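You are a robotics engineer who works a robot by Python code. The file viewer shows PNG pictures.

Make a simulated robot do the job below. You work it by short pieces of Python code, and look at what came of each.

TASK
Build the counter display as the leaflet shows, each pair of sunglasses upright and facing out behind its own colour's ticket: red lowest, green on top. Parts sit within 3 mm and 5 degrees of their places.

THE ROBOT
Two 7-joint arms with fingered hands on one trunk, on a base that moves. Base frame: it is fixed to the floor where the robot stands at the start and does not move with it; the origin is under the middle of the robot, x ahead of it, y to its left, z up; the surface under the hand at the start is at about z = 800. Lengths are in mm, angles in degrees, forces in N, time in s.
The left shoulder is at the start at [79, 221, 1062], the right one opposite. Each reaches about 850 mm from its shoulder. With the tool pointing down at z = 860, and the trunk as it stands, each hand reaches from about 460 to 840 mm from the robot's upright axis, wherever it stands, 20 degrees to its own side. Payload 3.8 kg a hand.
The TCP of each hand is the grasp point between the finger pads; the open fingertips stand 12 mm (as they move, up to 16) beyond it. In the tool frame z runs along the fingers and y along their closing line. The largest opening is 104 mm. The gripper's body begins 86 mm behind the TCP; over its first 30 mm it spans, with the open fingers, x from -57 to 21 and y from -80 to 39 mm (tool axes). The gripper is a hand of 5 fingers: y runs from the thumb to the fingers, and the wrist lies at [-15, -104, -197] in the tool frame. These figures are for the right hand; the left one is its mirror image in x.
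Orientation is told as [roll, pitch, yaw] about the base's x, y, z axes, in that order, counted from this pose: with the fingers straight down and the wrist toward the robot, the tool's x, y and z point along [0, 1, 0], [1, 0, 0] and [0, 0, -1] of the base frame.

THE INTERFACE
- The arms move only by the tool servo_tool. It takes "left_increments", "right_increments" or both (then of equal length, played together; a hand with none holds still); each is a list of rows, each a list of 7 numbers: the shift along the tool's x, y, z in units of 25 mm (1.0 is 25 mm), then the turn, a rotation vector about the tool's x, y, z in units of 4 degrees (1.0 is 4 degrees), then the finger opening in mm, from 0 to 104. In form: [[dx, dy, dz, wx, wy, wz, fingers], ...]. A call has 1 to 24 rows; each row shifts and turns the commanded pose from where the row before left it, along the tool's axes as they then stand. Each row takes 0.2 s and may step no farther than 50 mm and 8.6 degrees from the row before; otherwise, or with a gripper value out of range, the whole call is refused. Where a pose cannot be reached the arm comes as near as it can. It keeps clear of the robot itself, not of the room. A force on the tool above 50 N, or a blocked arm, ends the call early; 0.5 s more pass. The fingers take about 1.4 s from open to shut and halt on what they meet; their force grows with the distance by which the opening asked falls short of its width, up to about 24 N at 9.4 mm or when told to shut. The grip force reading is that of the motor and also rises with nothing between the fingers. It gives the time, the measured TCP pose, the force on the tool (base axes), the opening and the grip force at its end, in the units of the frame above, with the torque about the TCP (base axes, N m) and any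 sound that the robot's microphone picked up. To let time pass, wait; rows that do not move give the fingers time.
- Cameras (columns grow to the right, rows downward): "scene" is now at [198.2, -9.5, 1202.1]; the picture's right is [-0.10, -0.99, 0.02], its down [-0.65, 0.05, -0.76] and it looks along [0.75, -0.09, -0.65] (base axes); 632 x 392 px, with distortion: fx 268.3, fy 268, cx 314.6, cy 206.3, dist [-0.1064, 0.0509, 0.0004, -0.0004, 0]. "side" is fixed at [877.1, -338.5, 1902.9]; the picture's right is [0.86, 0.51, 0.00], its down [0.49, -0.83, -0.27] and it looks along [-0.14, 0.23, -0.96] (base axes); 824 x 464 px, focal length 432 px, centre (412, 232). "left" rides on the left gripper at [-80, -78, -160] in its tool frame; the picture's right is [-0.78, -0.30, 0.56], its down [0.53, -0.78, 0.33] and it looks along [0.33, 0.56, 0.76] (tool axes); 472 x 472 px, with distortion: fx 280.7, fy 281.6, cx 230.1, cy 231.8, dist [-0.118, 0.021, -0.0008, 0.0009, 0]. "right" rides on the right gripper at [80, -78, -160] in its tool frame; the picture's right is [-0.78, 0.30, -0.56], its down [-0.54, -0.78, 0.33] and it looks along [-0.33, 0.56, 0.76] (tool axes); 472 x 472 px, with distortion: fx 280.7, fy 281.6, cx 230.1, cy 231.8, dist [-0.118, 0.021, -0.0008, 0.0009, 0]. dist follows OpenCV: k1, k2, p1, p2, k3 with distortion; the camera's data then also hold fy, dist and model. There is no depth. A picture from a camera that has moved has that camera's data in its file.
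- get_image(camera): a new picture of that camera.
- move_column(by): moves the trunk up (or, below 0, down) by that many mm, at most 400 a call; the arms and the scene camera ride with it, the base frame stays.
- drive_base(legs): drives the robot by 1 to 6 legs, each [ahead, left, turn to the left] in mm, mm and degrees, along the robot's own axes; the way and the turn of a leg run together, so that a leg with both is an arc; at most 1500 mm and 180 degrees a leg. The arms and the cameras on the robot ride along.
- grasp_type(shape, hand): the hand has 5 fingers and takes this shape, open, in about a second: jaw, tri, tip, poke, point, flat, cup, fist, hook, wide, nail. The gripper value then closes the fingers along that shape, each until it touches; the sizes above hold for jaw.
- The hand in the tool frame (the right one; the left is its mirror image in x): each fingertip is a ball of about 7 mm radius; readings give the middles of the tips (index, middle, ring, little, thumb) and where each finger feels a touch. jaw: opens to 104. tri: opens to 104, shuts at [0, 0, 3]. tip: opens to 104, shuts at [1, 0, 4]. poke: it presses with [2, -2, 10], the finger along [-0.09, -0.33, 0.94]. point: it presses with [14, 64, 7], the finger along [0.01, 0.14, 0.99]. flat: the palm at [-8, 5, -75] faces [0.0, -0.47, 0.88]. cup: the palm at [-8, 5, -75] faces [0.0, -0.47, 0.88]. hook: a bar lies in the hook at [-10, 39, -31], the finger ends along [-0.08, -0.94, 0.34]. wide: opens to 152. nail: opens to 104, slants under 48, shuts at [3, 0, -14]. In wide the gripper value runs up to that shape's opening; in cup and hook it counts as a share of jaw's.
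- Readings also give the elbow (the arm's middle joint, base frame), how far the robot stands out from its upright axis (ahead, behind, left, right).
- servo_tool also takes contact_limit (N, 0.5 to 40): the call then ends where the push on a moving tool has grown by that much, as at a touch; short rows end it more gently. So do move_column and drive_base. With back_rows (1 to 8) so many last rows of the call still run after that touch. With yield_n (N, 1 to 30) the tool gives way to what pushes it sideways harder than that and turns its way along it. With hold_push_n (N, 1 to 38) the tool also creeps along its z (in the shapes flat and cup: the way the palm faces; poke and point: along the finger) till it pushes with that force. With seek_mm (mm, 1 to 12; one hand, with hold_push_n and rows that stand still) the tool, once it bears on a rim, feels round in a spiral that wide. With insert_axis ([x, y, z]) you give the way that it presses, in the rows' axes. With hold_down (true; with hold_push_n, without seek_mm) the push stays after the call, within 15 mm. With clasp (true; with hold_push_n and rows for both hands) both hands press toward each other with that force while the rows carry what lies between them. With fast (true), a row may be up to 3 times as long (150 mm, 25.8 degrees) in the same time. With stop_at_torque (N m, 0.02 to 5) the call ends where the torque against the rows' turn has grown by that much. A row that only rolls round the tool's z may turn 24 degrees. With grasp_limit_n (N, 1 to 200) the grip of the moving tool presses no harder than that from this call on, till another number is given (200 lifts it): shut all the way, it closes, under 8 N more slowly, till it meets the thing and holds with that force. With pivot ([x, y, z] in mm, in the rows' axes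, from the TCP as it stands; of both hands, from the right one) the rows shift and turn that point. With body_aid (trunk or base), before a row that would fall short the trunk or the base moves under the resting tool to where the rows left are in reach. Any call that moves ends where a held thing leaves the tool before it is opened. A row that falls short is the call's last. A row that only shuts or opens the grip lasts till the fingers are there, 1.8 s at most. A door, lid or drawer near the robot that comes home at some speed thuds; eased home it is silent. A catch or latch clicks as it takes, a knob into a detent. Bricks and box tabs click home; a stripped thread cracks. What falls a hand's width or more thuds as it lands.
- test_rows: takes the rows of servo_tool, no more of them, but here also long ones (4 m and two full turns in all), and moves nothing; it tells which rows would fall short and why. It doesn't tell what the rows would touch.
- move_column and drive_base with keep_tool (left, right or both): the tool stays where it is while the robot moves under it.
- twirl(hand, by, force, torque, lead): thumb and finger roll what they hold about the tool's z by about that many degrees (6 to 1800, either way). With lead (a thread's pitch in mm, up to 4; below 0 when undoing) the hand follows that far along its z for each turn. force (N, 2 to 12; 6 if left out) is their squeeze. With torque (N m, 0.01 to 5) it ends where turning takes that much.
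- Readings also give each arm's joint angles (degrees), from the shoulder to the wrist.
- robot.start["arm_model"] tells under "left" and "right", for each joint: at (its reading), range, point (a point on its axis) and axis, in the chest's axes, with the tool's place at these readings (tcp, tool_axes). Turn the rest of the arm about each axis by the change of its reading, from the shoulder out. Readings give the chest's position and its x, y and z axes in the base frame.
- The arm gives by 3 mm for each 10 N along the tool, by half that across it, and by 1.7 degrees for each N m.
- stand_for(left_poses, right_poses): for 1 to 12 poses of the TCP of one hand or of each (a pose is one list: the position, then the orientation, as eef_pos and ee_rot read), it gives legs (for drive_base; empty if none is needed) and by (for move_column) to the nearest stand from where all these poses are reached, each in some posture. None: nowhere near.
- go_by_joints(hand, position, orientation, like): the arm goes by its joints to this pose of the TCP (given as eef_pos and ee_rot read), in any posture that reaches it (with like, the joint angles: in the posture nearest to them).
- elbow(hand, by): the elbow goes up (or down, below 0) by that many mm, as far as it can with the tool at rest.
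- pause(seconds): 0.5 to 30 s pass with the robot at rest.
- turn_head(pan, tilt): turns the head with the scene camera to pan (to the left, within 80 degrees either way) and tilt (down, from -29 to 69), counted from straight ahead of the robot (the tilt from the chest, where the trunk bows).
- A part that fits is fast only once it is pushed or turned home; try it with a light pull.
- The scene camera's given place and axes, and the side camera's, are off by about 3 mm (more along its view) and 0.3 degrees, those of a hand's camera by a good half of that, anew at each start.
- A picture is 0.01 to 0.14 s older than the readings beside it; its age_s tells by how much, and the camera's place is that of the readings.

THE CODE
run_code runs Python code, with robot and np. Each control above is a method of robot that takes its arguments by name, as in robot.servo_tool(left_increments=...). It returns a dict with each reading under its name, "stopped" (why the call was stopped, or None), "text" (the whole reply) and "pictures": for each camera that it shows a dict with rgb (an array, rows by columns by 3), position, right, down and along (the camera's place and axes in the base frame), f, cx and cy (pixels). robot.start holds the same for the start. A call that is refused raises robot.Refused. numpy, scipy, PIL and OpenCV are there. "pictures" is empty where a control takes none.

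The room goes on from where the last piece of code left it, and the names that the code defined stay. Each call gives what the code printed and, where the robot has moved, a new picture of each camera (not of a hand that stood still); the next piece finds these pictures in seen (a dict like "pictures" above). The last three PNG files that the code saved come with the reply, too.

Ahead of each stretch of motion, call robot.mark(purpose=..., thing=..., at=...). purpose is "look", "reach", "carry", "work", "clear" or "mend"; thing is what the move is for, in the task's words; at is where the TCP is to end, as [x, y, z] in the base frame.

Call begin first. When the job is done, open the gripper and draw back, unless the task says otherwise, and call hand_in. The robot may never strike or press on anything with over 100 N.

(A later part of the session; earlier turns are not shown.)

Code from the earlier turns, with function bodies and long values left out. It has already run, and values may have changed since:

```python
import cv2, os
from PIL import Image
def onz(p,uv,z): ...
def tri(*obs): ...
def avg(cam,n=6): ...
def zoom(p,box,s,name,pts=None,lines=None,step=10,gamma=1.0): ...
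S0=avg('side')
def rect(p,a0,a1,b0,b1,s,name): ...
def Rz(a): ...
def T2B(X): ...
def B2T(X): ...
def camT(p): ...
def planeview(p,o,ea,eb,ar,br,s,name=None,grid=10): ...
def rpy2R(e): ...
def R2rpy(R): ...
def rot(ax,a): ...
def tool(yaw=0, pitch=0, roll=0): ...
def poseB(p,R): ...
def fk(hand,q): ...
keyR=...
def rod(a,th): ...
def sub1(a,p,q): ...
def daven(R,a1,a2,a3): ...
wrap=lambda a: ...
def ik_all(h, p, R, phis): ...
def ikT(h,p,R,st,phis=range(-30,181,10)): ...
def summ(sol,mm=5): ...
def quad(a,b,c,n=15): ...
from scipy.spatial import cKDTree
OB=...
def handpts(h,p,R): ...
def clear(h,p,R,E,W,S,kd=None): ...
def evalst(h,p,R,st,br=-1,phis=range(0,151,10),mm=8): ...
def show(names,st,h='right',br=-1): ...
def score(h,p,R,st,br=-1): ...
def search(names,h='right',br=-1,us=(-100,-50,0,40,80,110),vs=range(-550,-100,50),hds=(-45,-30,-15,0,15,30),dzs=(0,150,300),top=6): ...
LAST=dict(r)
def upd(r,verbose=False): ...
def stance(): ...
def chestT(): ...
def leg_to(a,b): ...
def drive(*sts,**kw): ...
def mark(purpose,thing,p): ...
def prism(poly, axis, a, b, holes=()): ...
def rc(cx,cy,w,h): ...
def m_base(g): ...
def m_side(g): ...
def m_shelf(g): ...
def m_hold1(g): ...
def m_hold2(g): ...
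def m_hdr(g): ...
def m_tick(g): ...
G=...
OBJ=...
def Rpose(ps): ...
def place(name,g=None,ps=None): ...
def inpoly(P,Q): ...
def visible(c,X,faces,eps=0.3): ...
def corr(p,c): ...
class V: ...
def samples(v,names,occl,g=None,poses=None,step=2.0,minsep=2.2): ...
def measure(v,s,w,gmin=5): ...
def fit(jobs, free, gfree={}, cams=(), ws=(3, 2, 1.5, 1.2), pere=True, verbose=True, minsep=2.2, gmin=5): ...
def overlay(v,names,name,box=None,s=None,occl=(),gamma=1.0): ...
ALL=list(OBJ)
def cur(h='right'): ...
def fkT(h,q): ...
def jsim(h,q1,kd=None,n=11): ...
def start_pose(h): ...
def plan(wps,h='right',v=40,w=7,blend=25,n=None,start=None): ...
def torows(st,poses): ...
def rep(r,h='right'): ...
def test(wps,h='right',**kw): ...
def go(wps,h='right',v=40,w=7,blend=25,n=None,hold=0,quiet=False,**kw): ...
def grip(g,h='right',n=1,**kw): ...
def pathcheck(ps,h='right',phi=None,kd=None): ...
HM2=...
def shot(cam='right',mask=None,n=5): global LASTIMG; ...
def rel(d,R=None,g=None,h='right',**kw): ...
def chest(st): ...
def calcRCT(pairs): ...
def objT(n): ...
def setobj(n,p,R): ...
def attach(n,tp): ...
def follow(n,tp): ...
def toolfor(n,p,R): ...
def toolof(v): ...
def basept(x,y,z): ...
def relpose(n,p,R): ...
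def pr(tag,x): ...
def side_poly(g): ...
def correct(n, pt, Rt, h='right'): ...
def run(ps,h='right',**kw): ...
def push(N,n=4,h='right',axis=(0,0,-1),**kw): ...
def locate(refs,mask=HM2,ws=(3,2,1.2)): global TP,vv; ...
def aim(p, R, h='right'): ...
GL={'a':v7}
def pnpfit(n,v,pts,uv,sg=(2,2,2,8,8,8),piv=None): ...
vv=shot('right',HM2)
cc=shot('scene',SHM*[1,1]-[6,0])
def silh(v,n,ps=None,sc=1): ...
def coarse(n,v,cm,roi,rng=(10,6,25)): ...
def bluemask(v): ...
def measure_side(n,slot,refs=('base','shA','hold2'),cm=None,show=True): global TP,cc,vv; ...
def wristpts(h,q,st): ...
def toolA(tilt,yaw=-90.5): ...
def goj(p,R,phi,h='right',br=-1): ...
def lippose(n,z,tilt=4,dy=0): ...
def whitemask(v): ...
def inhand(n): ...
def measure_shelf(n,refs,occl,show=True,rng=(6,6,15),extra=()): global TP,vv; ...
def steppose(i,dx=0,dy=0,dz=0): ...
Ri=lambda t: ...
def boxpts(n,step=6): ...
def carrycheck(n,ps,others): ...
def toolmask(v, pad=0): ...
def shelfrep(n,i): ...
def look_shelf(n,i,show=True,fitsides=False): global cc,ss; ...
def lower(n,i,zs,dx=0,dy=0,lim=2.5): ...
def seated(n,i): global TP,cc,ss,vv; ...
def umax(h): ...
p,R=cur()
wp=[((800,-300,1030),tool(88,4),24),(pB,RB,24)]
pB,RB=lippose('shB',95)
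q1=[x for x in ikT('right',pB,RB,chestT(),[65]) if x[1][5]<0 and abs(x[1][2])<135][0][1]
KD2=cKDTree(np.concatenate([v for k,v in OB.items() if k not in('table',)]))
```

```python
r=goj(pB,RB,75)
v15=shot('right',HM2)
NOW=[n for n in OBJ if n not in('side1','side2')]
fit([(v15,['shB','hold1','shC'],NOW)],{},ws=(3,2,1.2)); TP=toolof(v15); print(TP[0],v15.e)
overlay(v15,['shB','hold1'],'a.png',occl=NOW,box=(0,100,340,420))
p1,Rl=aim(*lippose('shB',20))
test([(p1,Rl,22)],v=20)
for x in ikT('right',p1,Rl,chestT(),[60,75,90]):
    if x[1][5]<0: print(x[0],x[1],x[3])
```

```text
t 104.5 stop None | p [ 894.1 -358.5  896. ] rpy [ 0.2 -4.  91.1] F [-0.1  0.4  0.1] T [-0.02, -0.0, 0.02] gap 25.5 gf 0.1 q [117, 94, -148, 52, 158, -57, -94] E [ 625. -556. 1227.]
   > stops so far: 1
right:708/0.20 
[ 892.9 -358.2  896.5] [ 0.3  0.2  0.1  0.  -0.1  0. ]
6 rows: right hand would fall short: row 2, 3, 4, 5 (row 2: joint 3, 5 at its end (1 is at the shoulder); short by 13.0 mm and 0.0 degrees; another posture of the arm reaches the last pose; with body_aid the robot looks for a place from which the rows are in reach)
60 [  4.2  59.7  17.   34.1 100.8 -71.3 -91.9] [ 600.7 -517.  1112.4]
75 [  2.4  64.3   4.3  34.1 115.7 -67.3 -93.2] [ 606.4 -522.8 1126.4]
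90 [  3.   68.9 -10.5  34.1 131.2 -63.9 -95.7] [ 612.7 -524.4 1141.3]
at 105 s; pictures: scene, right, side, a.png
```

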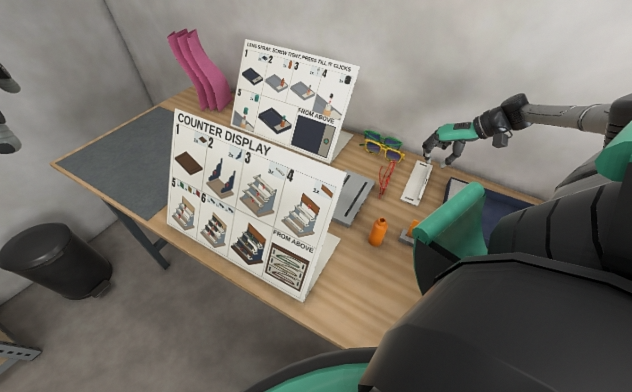

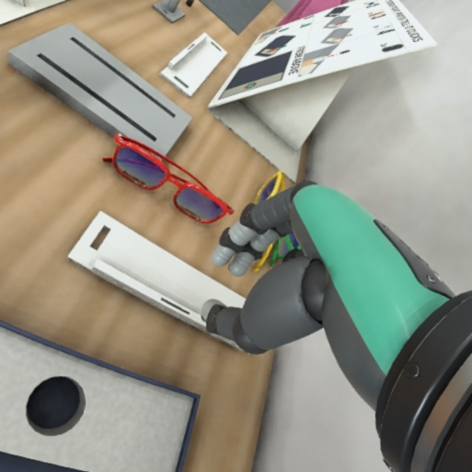

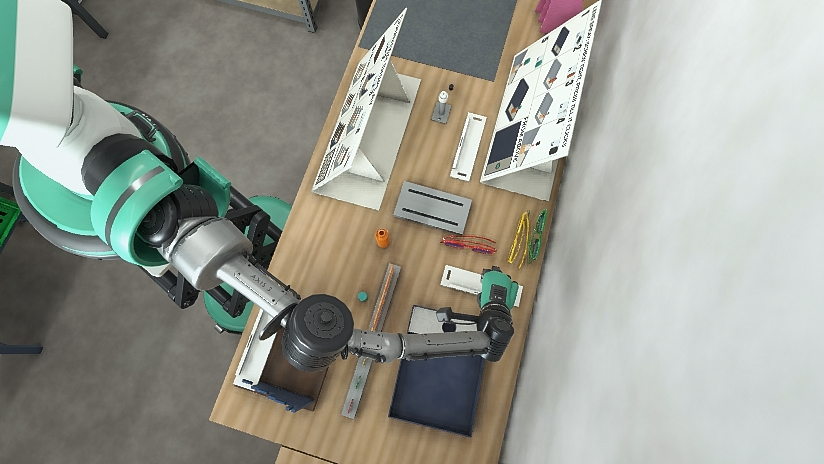

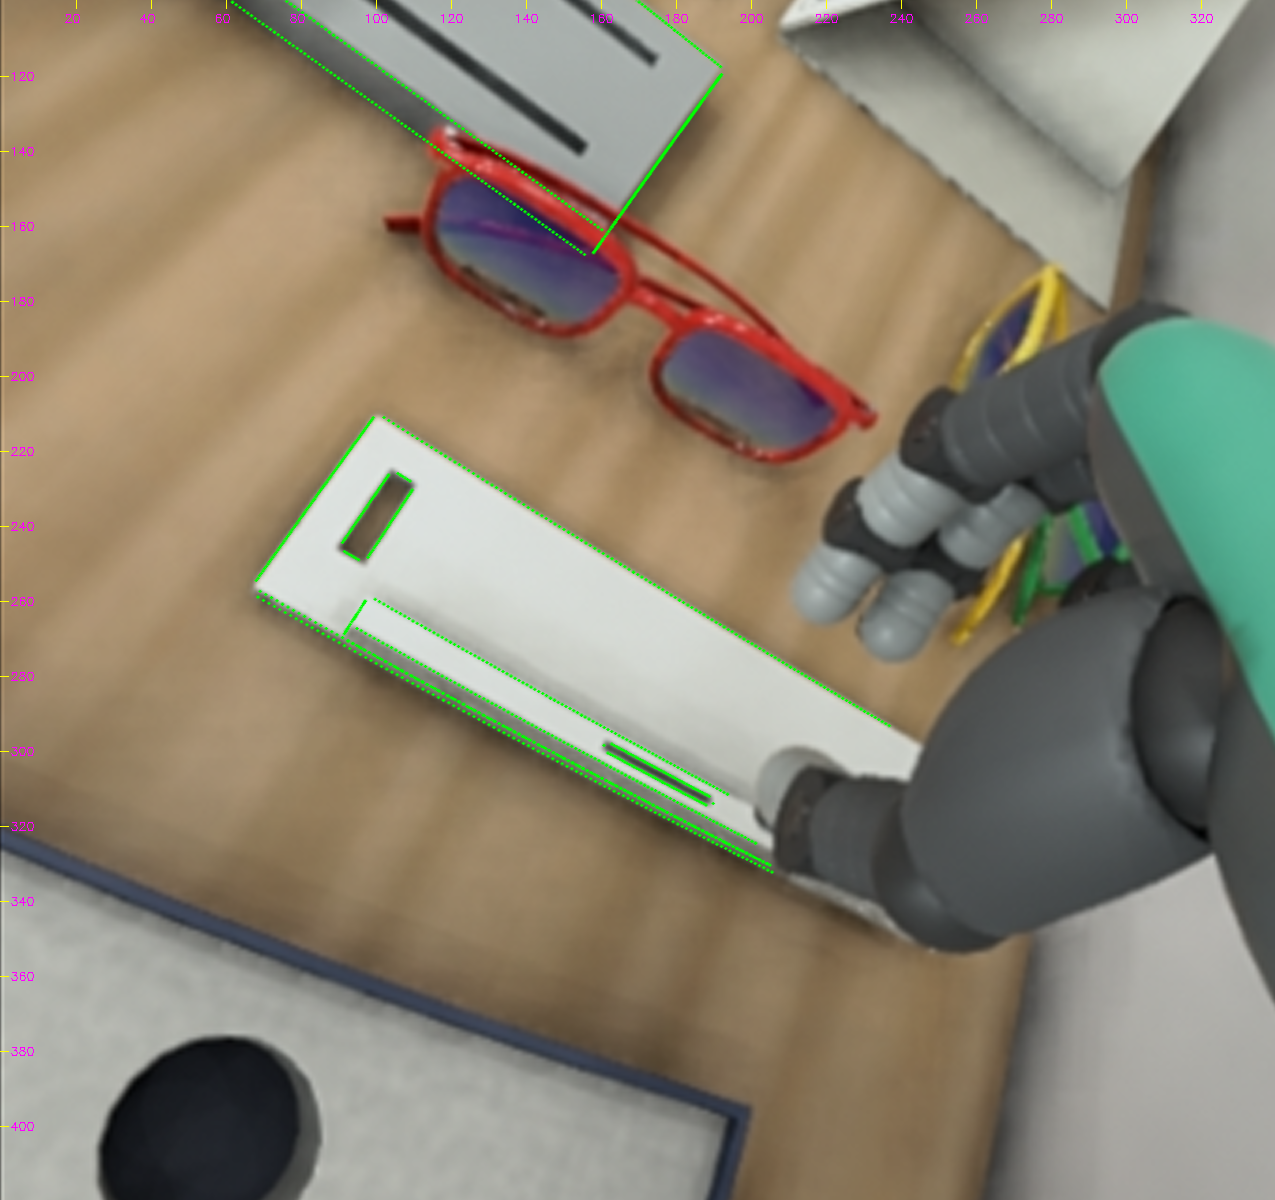

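```python
GL['b']=v15
pB2,RB2=lippose('shB',70)
for ph in (60,80):
    q1=[x for x in ikT('right',pB2,RB2,chestT(),[ph]) if x[1][5]<0 and abs(x[1][2])<135][0][1]; print(q1)
    jsim('right',q1,KD2,n=7)
print(robot.test_rows(right_increments=torows(start_pose('right'),[(p1,Rl,22)]))['text'])
```

```text
[ -8.   61.1  29.1  47.4  99.2 -73.6 -82.6]
0.0 [ 893.  -358.4  897.2] z [-0.01, 0.07, -1.0] E [ 623.2 -556.3 1225.7] W [ 910.8 -475.9 1086.7] c 79
0.2 [ 909.9 -301.7  946.8] z [0.09, 0.05, -0.99] E [ 633.2 -529.6 1239.3] W [ 924.7 -412.3 1140.6] c 65
0.3 [ 901.8 -240.5  966.1] z [0.13, 0.07, -0.99] E [ 639.3 -501.8 1233. ] W [ 921.9 -349.  1160.7] c 67
0.5 [ 884.  -199.6  959.5] z [0.11, 0.1, -0.99] E [ 639.6 -483.7 1209.5] W [ 913.6 -310.5 1151.5] c 76
0.7 [ 873.3 -197.7  935.1] z [0.07, 0.12, -0.99] E [ 632.7 -483.4 1175.9] W [ 909.9 -313.8 1122.8] c 79
0.8 [ 878.7 -247.9  901.3] z [0.02, 0.12, -0.99] E [ 617.9 -505.1 1142.3] W [ 912.4 -368.6 1086.6] c 77
1.0 [ 894.1 -358.7  871.7] z [-0.0, 0.07, -1.0] E [ 594.7 -547.5 1120.1] W [ 910.8 -476.4 1061.2] c 56
[-16.   68.9  18.3  47.4 118.6 -66.5 -85.2]
0.0 [ 893.  -358.4  897.2] z [-0.01, 0.07, -1.0] E [ 623.2 -556.3 1225.7] W [ 910.8 -475.9 1086.7] c 79
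0.2 [ 908.7 -319.9  933.3] z [0.07, 0.05, -1.0] E [ 631.  -536.6 1237.4] W [ 922.7 -431.2 1126.8] c 67
0.3 [ 904.4 -274.3  944.1] z [0.09, 0.05, -0.99] E [ 636.4 -515.5 1232.9] W [ 923.  -383.5 1138.5] c 67
0.5 [ 890.  -242.3  933.4] z [0.07, 0.07, -0.99] E [ 637.4 -502.2 1214.3] W [ 917.4 -353.1 1125.8] c 72
0.7 [ 878.3 -239.8  910.3] z [0.03, 0.09, -1.0] E [ 632.6 -503.6 1188.2] W [ 912.4 -354.6 1099.2] c 77
0.8 [ 879.2 -277.   885.4] z [-0.0, 0.09, -1.0] E [ 621.5 -522.8 1163.7] W [ 911.2 -395.9 1072.2] c 78
1.0 [ 894.1 -358.7  871.7] z [-0.0, 0.07, -1.0] E [ 604.5 -558.  1150.6] W [ 910.8 -476.5 1061.2] c 79
right hand would fall short: row 1 (row 1: joint 3, 5 at its end (1 is at the shoulder); short by 63.0 mm and 0.0 degrees; another posture of the arm reaches the last pose; with body_aid the robot looks for a place from which the rows are in reach)
right fingertips at the last pose, as now bent (base frame): [[942.0, -118.0, 820.0], [958.0, -114.0, 821.0], [982.0, -139.0, 878.0], [994.0, -137.0, 883.0], [960.0, -154.0, 818.0]]
at 105 s; pictures: scene, side
```

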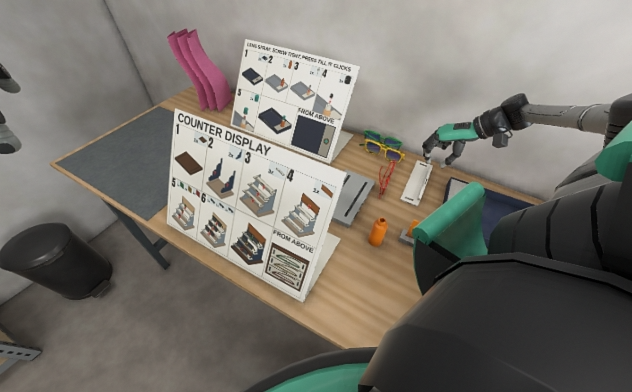

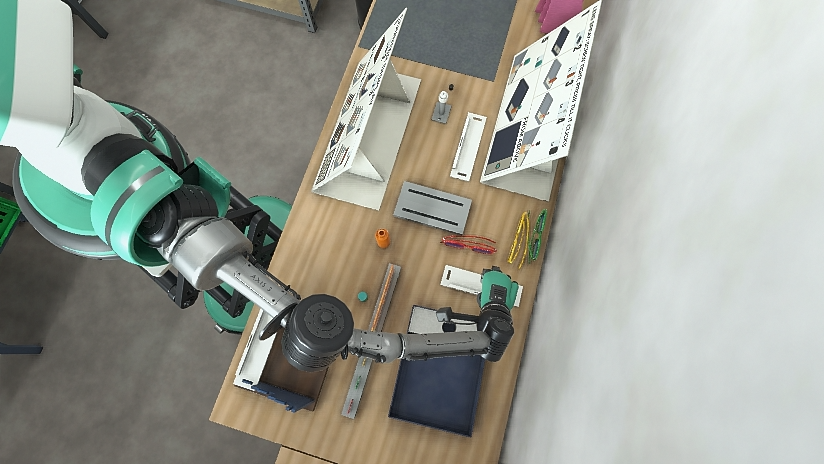

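```python
p,R=start_pose('right')
for dv,dz,du in ((30,-10,0),(50,-15,0),(60,-20,-10),(40,-20,-30),(70,-10,0),(30,-30,-40),(0,-20,-50)):
    wp=[(p+[du,dv,dz],Rl,24),(p1+[du*.3,dv*0.3,30],Rl,22),(p1,Rl,22)]
    print(dv,dz,du,end=' '); test(wp,v=12,blend=15)
```

```text
30 -10 0 11 rows: right hand would fall short: row 4, 5, 6, 7, 8, 9, 10 (row 4: joint 3, 5 at its end (1 is at the shoulder); short by 8.0 mm and 0.0 degrees; another posture of the arm reaches the last pose; with body_aid the robot looks for a place from which the rows are in reach)
50 -15 0 13 rows: right hand would fall short: row 4, 5, 6, 8, 9, 10, 11, 12 (row 4: joint 3, 5 at its end (1 is at the shoulder); short by 12.0 mm and 0.0 degrees; another posture of the arm reaches the last pose; with body_aid the robot looks for a place from which the rows are in reach)
60 -20 -10 14 rows: right hand would fall short: row 5, 7 (row 5: joint 3, 5 at its end (1 is at the shoulder); short by 12.0 mm and 0.0 degrees; another posture of the arm reaches the last pose; with body_aid the robot looks for a place from which the rows are in reach)
40 -20 -30 13 rows: right hand would fall short: row 8, 9, 10, 11, 12 (row 8: joint 3, 5 at its end (1 is at the shoulder); short by 12.0 mm and 0.0 degrees; another posture of the arm reaches the last pose; with body_aid the robot looks for a place from which the rows are in reach)
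70 -10 0 16 rows: right hand would fall short: row 5 (row 5: joint 3, 5 at its end (1 is at the shoulder); short by 12.0 mm and 0.0 degrees; another posture of the arm reaches the last pose; with body_aid the robot looks for a place from which the rows are in reach)
30 -30 -40 13 rows: right hand would fall short: row 8, 9, 10, 11, 12 (row 8: joint 3, 5 at its end (1 is at the shoulder); short by 8.0 mm and 0.0 degrees; another posture of the arm reaches the last pose; with body_aid the robot looks for a place from which the rows are in reach)
0 -20 -50 13 rows: right hand would fall short: row 9, 10, 11, 12, 13 (row 9: joint 3, 5 at its end (1 is at the shoulder); short by 11.0 mm and 0.0 degrees; another posture of the arm reaches the last pose; with body_aid the robot looks for a place from which the rows are in reach)
at 105 s; pictures: scene, side
```

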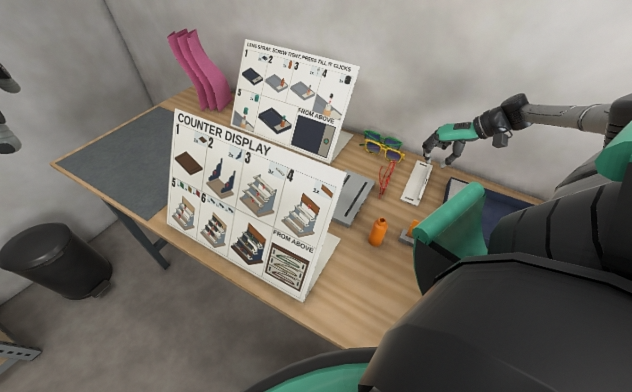

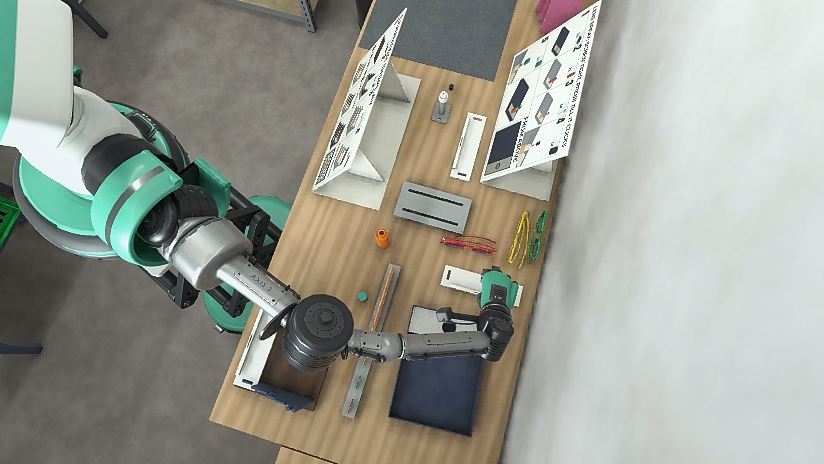

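```python
r=upd(robot.elbow(hand='right',by=-70)); rep(r)
test([(p1,Rl,22)],v=20);
```

```text
t 105.0 stop None | p [ 894.2 -358.6  896. ] rpy [ 0.2 -3.9 90.8] F [ 0.4 -0.2  0.3] T [-0.05, 0.0, -0.02] gap 25.5 gf 0.1 q [117, 95, -147, 52, 157, -57, -94] E [ 621. -558. 1224.]
   > right hand out of reach, approached as far as the arm can: row 1
   > stops so far: 1
6 rows: right hand would fall short: row 2, 3, 4, 5 (row 2: joint 3, 5 at its end (1 is at the shoulder); short by 13.0 mm and 0.0 degrees; another posture of the arm reaches the last pose; with body_aid the robot looks for a place from which the rows are in reach)
at 105 s; pictures: scene, side
```

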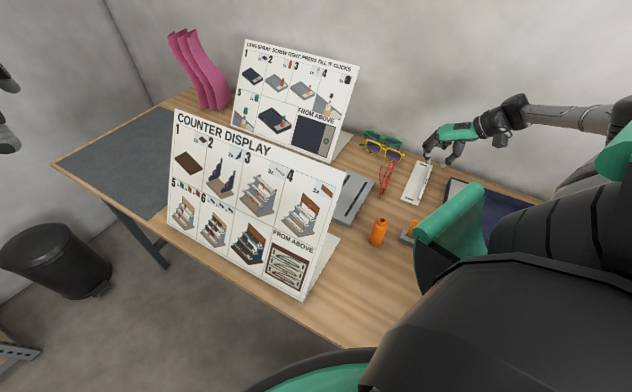

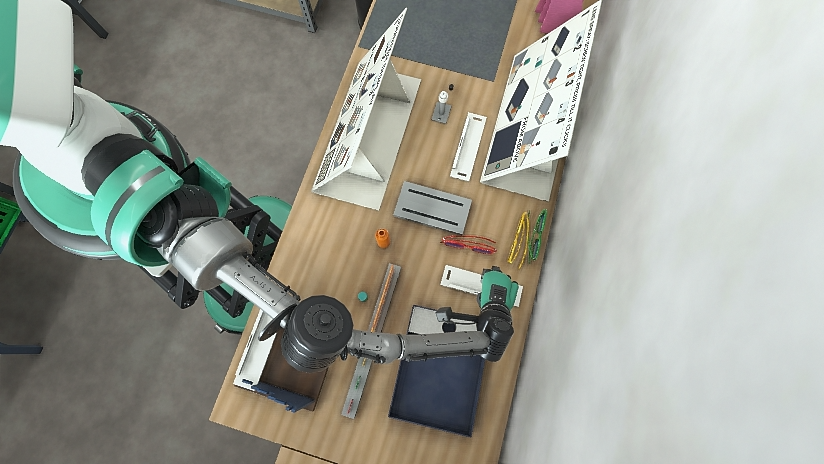

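```python
p,R=start_pose('right')
for dv,dz,du in ((50,0,0),(70,0,0),(85,-5,0),(60,10,20)):
    q=p+[du,dv,dz]; print(dv,dz,du,end=' '); test([(q,Rl,24)],v=20)
    print('   ',[(x[0],x[1][:3].round().tolist(),round(x[1][4])) for x in ikT('right',q,Rl,chestT(),[70,90,100,110,120]) if x[1][5]<0])
print([(x[0],x[1][:3].round().tolist(),x[3].round().tolist()) for x in ikT('right',p,Rl,chestT(),[100,105,110,115,120,125]) if x[1][5]<0])
for dv,dz in ((80,0),(90,0),(80,10)):
    wp=[(p+[0,dv,dz],Rl,24),(p1+[0,dv*0.6,45],Rl,22),(p1+[0,5,15],Rl,22),(p1,Rl,22)]
    print(dv,dz,end=' '); test(wp,v=14,blend=15)
```

```text
50 0 0 4 rows: every row is in reach
    [(70, [-7.0, 67.0, 18.0], 108), (90, [-13.0, 76.0, 6.0], 128), (100, [-14.0, 81.0, -2.0], 138), (110, [-7.0, 85.0, -18.0], 150), (120, [71.0, 88.0, -105.0], 162)]
70 0 0 5 rows: every row is in reach
    [(70, [-1.0, 67.0, 12.0], 107), (90, [-3.0, 77.0, -4.0], 127), (100, [1.0, 81.0, -17.0], 138), (110, [21.0, 85.0, -45.0], 150), (120, [81.0, 86.0, -114.0], 162)]
85 -5 0 6 rows: every row is in reach
    [(70, [4.0, 67.0, 6.0], 107), (90, [6.0, 76.0, -14.0], 127), (100, [14.0, 80.0, -30.0], 138), (110, [37.0, 83.0, -62.0], 150), (120, [77.0, 84.0, -111.0], 162)]
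60 10 20 5 rows: every row is in reach
    [(70, [11.0, 69.0, 2.0], 109), (90, [15.0, 77.0, -20.0], 130), (100, [24.0, 80.0, -39.0], 140), (110, [44.0, 82.0, -68.0], 151), (120, [73.0, 83.0, -106.0], 163)]
[(100, [-38.0, 78.0, 23.0], [614.0, -568.0, 1197.0]), (105, [-43.0, 80.0, 23.0], [617.0, -566.0, 1206.0]), (110, [-49.0, 83.0, 25.0], [620.0, -563.0, 1214.0]), (115, [-59.0, 85.0, 30.0], [622.0, -559.0, 1222.0]), (120, [103.0, 93.0, -137.0], [625.0, -554.0, 1230.0])]
80 0 16 rows: every row is in reach
90 0 17 rows: every row is in reach
80 10 16 rows: every row is in reach
at 105 s; pictures: scene, side
```

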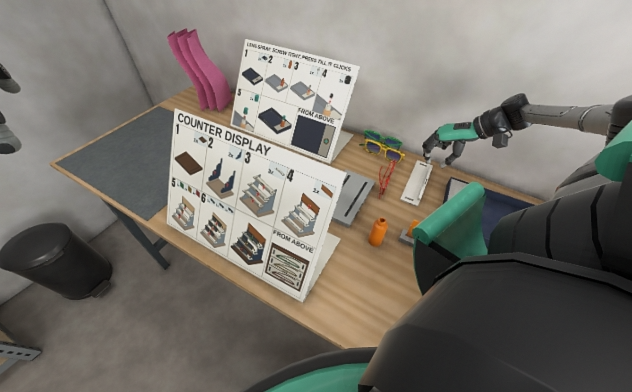

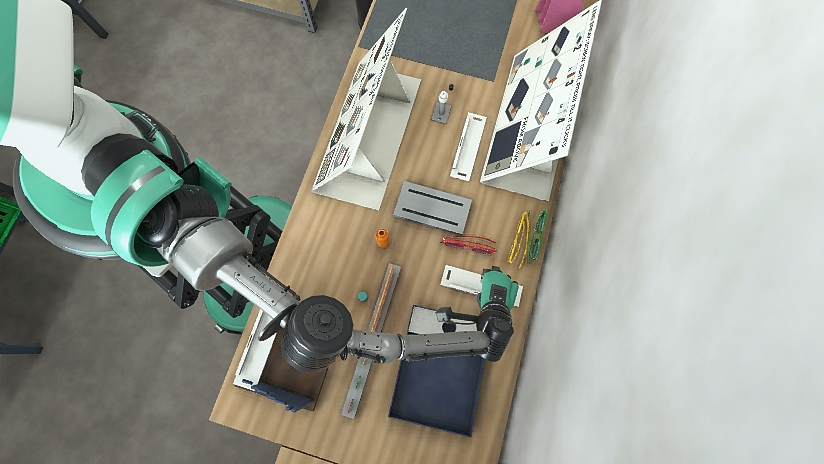

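```python
p,R=start_pose('right')
mark('mend','second shelf',p+[0,70,0])
r=go([(p+[0,70,0],Rl,24)],v=25)
r=upd(robot.elbow(hand='right',by=-50)); rep(r)
v16=locate(['shB','hold1','shC'],HM2); GL['c']=v16
p1,Rl=aim(*lippose('shB',21))
wp=[(p1+[0,8,25],Rl,22),(p1,Rl,22)]
test(wp,v=20,blend=20);
```

```text
t 106.6 stop None | p [ 893.6 -288.   896.1] rpy [ 0.2 -3.9 90.8] F [-0.1 -0.4 -0.3] T [-0.02, 0.04, -0.02] gap 25.5 gf 0.2 q [100, 85, -135, 52, 165, -52, -92] E [ 639. -514. 1234.]
   > right joints allow a turn about the tool's z of: [30.0, -20.0]
   > stops so far: 1
t 109.7 stop None | p [ 892.5 -290.8  895.5] rpy [ 0.3 -3.9 90.8] F [ 0.3 -0.1  0.4] T [-0.01, 0.02, -0.03] gap 25.5 gf 0.0 q [-4, 79, -7, 52, 132, -58, -79] E [ 625. -535. 1185.]
   > stops so far: 1
tool [ 893.  -288.2  895.2] [ 0.  -3.8 90.9] e [-0.56, -0.07, -0.16, 0.05, 0.02, 0.25]
7 rows: every row is in reach
at 110 s; pictures: scene, right, side
```

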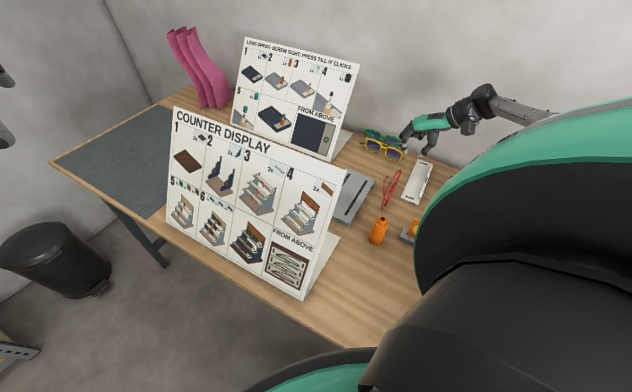

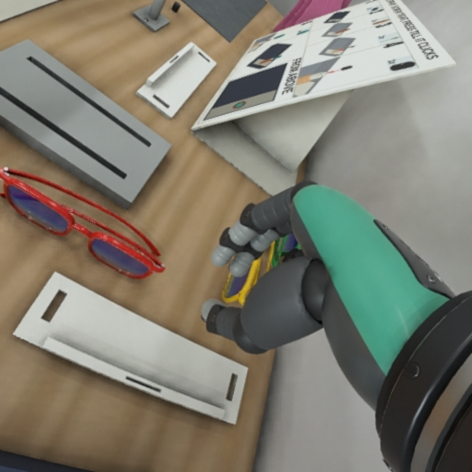

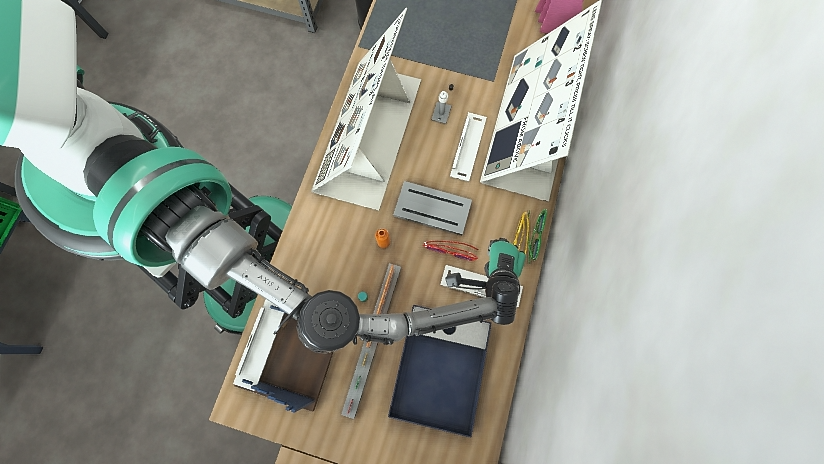

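```python
s2=shot('side')
a=S0['rgb'].astype(int); b=s2.p['rgb'].astype(int)
box=(360,160,560,330)
d=np.clip(abs(a-b).sum(-1)*2,0,255).astype(np.uint8)
im=np.concatenate([a[box[1]:box[3],box[0]:box[2]],b[box[1]:box[3],box[0]:box[2]],np.repeat(d[box[1]:box[3],box[0]:box[2],None],3,-1)],1).astype(np.uint8)
Image.fromarray(cv2.resize(im,None,fx=3,fy=3,interpolation=cv2.INTER_CUBIC)).save('a.png')
overlay(v16,['shB','hold1','shC'],'b.png',occl=NOW,box=(0,20,330,440))
keep=list(OBJ['shB'][1]); fit([(v16,['shB'],NOW)],{'shB':[3,3,0,0,0,3]},ws=(3,2,1.2),pere=False); print(keep)
```

```text
right:381/0.16 
  shB [893.8, -335.8, 0, 0, 0, 90.91] sd [0.07, 0.04, 0.05]
[893.7544328344186, -335.753758208278, 0, 0, 0, 90.85759942432664]
at 110 s; pictures: a.png, b.png
```

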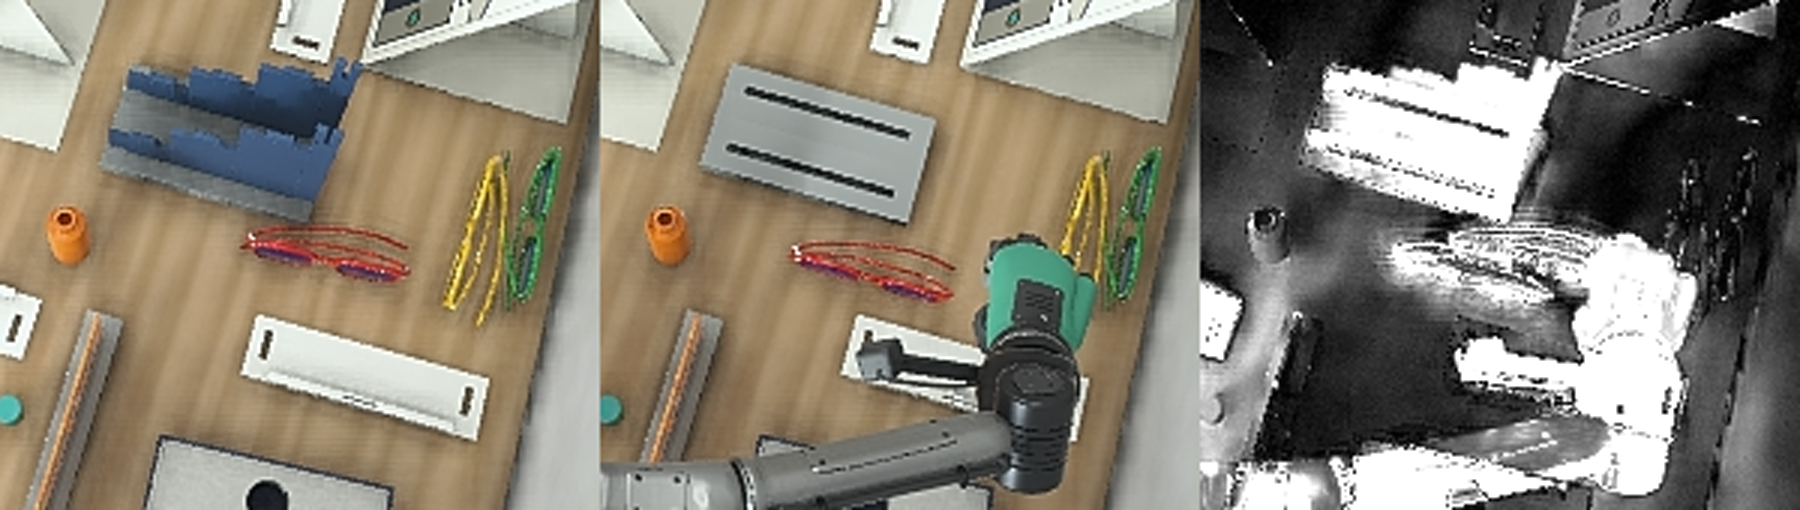

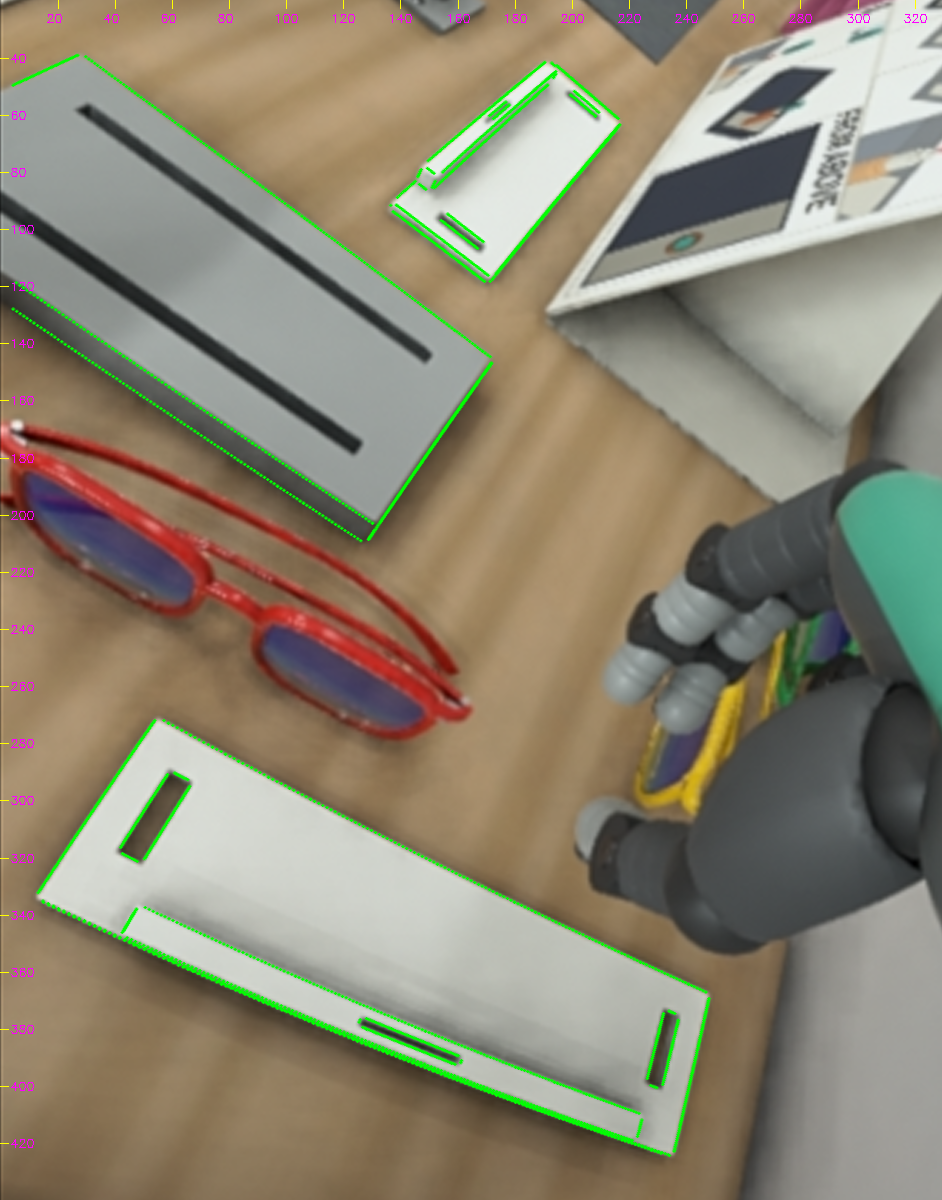

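```python
import inspect
print(cur()); print(stance())
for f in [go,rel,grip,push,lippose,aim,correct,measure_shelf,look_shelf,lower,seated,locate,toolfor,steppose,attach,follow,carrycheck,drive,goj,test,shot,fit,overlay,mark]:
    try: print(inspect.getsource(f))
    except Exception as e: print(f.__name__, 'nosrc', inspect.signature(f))
```

```text
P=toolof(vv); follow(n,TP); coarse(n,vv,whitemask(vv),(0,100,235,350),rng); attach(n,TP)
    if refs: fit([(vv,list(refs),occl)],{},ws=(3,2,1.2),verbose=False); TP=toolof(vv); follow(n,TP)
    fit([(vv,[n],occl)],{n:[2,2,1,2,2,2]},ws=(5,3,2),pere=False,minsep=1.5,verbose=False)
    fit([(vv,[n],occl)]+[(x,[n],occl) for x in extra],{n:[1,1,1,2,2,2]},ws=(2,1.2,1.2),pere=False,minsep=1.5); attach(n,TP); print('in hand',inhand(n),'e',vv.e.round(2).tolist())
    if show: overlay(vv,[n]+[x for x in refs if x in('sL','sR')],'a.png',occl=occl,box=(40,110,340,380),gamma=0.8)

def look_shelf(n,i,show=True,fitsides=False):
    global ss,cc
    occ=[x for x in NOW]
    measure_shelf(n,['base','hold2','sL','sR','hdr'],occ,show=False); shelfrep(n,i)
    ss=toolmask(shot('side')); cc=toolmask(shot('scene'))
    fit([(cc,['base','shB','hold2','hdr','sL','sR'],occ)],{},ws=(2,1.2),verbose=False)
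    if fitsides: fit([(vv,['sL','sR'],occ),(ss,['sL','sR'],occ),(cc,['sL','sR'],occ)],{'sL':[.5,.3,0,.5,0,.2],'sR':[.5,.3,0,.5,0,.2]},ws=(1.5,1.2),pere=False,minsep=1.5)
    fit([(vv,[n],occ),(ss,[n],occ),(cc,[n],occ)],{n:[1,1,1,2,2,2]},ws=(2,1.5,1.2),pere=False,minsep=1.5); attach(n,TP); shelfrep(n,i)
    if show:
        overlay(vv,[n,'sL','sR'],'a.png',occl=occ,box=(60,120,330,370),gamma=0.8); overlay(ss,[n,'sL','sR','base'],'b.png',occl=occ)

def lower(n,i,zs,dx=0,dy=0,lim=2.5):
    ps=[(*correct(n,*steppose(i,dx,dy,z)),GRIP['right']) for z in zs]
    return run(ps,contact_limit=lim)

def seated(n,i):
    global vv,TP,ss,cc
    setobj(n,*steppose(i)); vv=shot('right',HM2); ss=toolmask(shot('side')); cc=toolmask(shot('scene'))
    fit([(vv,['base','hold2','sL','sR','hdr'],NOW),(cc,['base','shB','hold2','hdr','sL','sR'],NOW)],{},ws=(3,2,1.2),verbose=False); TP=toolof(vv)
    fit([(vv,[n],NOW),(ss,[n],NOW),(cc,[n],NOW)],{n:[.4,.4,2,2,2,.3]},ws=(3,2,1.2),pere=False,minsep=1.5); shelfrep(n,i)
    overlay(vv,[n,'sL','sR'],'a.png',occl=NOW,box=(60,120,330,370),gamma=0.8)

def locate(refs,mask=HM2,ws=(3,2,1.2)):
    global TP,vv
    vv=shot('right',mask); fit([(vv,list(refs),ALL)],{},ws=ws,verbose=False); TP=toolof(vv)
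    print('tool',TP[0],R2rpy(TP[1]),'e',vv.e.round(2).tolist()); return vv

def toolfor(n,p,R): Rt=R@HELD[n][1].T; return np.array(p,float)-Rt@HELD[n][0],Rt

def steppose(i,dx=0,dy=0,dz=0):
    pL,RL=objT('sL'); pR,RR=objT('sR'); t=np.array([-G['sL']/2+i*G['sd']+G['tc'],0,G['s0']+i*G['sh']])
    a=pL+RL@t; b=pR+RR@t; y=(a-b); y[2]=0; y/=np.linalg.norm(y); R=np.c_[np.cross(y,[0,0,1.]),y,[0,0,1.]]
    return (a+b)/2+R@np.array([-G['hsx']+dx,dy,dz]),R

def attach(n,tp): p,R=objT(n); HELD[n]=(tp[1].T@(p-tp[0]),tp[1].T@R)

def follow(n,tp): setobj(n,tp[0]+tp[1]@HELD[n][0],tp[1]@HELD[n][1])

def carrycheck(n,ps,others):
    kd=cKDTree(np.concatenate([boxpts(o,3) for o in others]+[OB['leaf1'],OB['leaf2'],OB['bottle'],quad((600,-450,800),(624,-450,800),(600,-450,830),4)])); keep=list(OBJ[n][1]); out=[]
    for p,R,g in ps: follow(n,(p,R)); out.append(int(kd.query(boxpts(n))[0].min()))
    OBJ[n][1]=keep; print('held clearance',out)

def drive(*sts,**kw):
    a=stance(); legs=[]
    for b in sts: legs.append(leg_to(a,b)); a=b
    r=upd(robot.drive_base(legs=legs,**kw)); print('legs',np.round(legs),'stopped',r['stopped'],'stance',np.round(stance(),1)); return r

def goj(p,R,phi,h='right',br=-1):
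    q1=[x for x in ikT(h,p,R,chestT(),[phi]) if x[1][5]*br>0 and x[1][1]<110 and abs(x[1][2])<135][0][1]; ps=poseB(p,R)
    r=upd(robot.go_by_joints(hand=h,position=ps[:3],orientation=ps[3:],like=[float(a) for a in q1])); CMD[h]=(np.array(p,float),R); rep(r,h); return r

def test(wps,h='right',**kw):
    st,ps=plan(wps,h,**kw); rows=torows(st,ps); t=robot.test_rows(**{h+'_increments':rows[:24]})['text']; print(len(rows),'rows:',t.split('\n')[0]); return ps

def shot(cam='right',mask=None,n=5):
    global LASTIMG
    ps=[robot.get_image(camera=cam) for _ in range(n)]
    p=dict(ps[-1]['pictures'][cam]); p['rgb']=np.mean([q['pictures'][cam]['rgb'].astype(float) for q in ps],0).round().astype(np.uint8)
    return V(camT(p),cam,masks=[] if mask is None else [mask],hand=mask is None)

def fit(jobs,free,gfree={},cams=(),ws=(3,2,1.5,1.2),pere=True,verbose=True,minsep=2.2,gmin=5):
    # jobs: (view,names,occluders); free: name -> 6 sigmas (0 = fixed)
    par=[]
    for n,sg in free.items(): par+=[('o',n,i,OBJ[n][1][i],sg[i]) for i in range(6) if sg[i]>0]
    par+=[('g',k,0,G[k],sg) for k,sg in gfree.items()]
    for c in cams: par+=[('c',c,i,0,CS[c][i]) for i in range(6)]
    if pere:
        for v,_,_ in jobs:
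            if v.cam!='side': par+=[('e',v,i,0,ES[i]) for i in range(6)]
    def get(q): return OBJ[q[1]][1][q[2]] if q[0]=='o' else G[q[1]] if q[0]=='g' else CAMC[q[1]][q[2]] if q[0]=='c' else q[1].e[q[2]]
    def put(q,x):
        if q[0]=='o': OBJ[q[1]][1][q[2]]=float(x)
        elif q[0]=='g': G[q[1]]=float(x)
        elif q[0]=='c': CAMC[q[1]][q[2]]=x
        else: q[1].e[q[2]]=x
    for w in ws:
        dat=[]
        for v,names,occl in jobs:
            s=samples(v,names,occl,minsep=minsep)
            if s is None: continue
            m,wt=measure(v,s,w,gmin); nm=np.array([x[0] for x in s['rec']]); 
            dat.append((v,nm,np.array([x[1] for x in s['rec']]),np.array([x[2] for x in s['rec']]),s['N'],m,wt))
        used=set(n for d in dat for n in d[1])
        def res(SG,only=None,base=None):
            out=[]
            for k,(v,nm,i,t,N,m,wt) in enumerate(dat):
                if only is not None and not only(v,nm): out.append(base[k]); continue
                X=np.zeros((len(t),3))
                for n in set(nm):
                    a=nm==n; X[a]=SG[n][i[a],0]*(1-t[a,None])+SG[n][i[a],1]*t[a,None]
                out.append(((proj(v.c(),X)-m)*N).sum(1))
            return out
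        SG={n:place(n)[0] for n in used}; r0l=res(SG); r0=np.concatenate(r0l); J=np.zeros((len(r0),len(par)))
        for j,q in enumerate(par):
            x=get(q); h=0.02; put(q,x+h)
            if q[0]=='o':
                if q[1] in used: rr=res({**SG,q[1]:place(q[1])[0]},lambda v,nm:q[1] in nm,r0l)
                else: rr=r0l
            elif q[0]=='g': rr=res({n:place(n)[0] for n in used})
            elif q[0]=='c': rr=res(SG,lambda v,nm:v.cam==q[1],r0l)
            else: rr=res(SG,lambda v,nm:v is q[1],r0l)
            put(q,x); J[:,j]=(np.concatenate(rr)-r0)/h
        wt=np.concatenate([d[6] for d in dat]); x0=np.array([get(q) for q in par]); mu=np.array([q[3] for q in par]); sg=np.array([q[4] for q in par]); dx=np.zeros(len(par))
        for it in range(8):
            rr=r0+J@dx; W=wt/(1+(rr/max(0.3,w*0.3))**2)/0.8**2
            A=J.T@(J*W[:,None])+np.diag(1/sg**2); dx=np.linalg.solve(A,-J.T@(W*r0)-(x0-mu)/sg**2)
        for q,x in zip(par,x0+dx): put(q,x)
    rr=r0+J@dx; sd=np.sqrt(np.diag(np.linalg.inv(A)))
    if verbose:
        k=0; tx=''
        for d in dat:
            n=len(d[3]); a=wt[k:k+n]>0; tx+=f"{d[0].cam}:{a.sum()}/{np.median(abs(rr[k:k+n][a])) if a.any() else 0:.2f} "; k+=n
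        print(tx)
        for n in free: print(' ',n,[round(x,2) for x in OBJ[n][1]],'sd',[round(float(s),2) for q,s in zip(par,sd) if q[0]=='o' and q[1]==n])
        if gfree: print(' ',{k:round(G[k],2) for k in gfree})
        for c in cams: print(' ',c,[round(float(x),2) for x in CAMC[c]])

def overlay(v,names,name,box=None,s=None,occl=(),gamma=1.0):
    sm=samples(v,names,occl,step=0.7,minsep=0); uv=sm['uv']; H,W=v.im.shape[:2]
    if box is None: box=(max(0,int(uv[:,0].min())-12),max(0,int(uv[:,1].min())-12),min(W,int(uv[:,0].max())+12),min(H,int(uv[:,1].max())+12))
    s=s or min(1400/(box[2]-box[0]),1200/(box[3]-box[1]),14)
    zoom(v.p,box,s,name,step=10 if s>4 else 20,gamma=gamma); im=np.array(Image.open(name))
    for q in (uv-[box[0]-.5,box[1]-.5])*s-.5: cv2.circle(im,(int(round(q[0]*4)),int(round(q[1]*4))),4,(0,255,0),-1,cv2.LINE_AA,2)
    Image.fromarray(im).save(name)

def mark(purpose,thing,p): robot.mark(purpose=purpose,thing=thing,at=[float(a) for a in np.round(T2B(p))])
at 110 s; pictures: none, as the robot has not moved
```

```python
print(cur()); print(stance())
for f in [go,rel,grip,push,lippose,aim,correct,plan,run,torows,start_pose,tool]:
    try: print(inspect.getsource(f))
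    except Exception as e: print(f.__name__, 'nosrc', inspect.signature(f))
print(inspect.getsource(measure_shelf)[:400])
```

```text
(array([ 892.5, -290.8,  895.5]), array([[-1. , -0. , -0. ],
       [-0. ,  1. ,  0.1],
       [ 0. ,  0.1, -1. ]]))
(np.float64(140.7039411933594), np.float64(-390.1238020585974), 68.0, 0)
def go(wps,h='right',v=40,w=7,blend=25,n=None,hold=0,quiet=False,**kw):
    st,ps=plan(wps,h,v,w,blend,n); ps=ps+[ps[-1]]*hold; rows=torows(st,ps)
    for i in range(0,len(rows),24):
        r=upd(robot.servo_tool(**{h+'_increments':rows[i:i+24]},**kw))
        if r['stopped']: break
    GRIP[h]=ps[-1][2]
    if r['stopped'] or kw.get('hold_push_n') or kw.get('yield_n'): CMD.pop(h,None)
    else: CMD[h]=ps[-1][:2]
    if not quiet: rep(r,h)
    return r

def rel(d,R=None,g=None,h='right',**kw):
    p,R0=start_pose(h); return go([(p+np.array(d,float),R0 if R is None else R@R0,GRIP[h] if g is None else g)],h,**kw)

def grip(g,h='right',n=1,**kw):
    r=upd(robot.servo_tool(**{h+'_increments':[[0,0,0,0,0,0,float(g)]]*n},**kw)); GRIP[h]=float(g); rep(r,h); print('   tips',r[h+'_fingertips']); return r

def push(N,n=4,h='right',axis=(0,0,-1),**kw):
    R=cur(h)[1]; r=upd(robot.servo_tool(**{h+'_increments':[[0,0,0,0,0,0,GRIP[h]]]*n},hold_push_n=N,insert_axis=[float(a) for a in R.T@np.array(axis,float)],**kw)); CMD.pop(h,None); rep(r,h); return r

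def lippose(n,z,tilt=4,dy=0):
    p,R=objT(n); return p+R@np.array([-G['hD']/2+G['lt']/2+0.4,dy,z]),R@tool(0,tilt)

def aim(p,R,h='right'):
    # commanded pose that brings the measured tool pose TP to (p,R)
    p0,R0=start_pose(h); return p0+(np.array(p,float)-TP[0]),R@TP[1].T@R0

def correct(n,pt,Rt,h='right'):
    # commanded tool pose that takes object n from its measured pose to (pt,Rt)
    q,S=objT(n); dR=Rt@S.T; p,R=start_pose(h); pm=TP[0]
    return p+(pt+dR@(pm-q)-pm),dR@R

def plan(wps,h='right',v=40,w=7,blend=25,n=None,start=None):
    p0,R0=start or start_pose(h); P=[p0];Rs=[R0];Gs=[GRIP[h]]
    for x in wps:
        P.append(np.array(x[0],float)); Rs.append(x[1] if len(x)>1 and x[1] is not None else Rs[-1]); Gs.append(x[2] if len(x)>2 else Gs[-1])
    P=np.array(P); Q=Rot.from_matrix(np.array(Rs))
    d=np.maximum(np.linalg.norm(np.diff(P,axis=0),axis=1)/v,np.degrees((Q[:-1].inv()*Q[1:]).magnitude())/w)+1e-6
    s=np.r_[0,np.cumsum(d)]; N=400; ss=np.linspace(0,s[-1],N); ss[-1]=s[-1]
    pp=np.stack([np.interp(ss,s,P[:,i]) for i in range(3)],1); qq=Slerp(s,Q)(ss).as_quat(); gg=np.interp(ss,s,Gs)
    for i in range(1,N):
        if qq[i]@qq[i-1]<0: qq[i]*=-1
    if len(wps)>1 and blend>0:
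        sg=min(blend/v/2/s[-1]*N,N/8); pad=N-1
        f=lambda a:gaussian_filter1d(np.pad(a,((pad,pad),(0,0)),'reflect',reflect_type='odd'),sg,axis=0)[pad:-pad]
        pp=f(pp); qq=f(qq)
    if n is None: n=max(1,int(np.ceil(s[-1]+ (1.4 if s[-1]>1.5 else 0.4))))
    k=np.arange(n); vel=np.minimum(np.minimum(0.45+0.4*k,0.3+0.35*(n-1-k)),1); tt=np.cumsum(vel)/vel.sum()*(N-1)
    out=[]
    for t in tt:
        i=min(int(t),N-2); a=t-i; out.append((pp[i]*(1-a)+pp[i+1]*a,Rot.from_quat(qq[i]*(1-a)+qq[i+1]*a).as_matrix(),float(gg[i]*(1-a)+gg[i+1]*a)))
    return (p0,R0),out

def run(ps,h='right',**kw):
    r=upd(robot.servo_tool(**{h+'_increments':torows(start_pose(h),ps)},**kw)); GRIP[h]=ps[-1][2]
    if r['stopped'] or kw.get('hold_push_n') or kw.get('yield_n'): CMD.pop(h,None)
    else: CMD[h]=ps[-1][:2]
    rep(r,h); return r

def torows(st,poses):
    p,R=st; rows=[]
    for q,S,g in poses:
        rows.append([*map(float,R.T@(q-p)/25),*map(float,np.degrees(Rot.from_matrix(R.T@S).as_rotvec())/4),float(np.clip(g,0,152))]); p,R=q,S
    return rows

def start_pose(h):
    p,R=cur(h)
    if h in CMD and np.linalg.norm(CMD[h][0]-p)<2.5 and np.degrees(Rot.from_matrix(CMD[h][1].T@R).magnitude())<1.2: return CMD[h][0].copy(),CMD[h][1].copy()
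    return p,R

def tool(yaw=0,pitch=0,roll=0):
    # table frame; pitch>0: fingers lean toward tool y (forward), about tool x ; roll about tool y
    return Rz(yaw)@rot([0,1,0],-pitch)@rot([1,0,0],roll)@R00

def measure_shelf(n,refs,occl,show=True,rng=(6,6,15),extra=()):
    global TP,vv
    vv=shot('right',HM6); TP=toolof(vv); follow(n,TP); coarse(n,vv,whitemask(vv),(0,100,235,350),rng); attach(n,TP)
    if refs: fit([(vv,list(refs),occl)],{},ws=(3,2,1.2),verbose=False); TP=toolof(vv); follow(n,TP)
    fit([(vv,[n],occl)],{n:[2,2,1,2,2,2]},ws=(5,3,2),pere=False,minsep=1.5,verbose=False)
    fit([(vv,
at 110 s; pictures: none, as the robot has not moved
```

```python
print(NOW, ALL); print(G); print(list(keyR))
print(p1,R2rpy(Rl), lippose('shB',21)[0])
```

```text
['base', 'shA', 'shB', 'shC', 'hold1', 'hold2', 'hdr', 'tY', 'tG', 'tR', 'sR', 'sL'] ['base', 'side1', 'side2', 'shA', 'shB', 'shC', 'hold1', 'hold2', 'hdr', 'tY', 'tG', 'tR']
{'z0': 801.8585043203904, 'bL': 199.9634727632018, 'bW': 223.67138474419627, 'bH': 14.70274250275299, 'sp': 87.93490752459442, 'bsl': 150.53748987207496, 'bsw': 6.179950067875344, 'sL': 187.547305727625, 'sd': 56.045080712752565, 's0': 30.20049116450428, 'sh': 48.12525852887766, 'tc': 30.867029554003437, 'tl': 23.957524850478002, 'th': 9.089874724715278, 'sH': 178.44466792217955, 'nc': 84.07250542311486, 'nw': 4.175794721290786, 'nd': 26.235515076278336, 'gl': 150, 'gh': 10.238677871482395, 'st': 5.737805737345191, 'hD': 54.125585931668, 'hL': 204.27101251496023, 'ht': 4.097386429967528, 'hsx': 3.458706617046548, 'hsl': 24.639063150632534, 'hsw': 6.688785044167624, 'lt': 7.937036184564141, 'lL': 159.62176929505765, 'lH': 13.936722966949679, 'kw': 2.3774134423064908, 'kl': 31.71972611490742, 'h1L': 190.52961257882401, 'h1W': 100.24351836439212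, 'h1H': 13.390248056474766, 'h2L': 32.286129615868745, 'h2W': 377.47332183808874, 'h2H': 14.724617649586579, 'dt': 3, 'dL': 199.11676411822845, 'dH': 75.55089478960339, 'kt': 1.5, 'kL': 31.175346844951928, 'kH': 28.656078255108177, 'gc': -1.9640862178141216}
['side1', 'side2', 'slotL', 'slotR', 'shA', 'shB', 'shC', 'low', 'top', 'hdr', 'tick', 'red', 'yel', 'grn', 'side1up', 'slotLup', 'hdrP', 'lowup', 'mid', 'shBup', 'shCup', 'midup', 'topup']
[ 893.6 -361.   823.2] [ 0.3 -4.1 90.8] [ 894.2 -358.5  822.9]
at 110 s; pictures: none, as the robot has not moved
```

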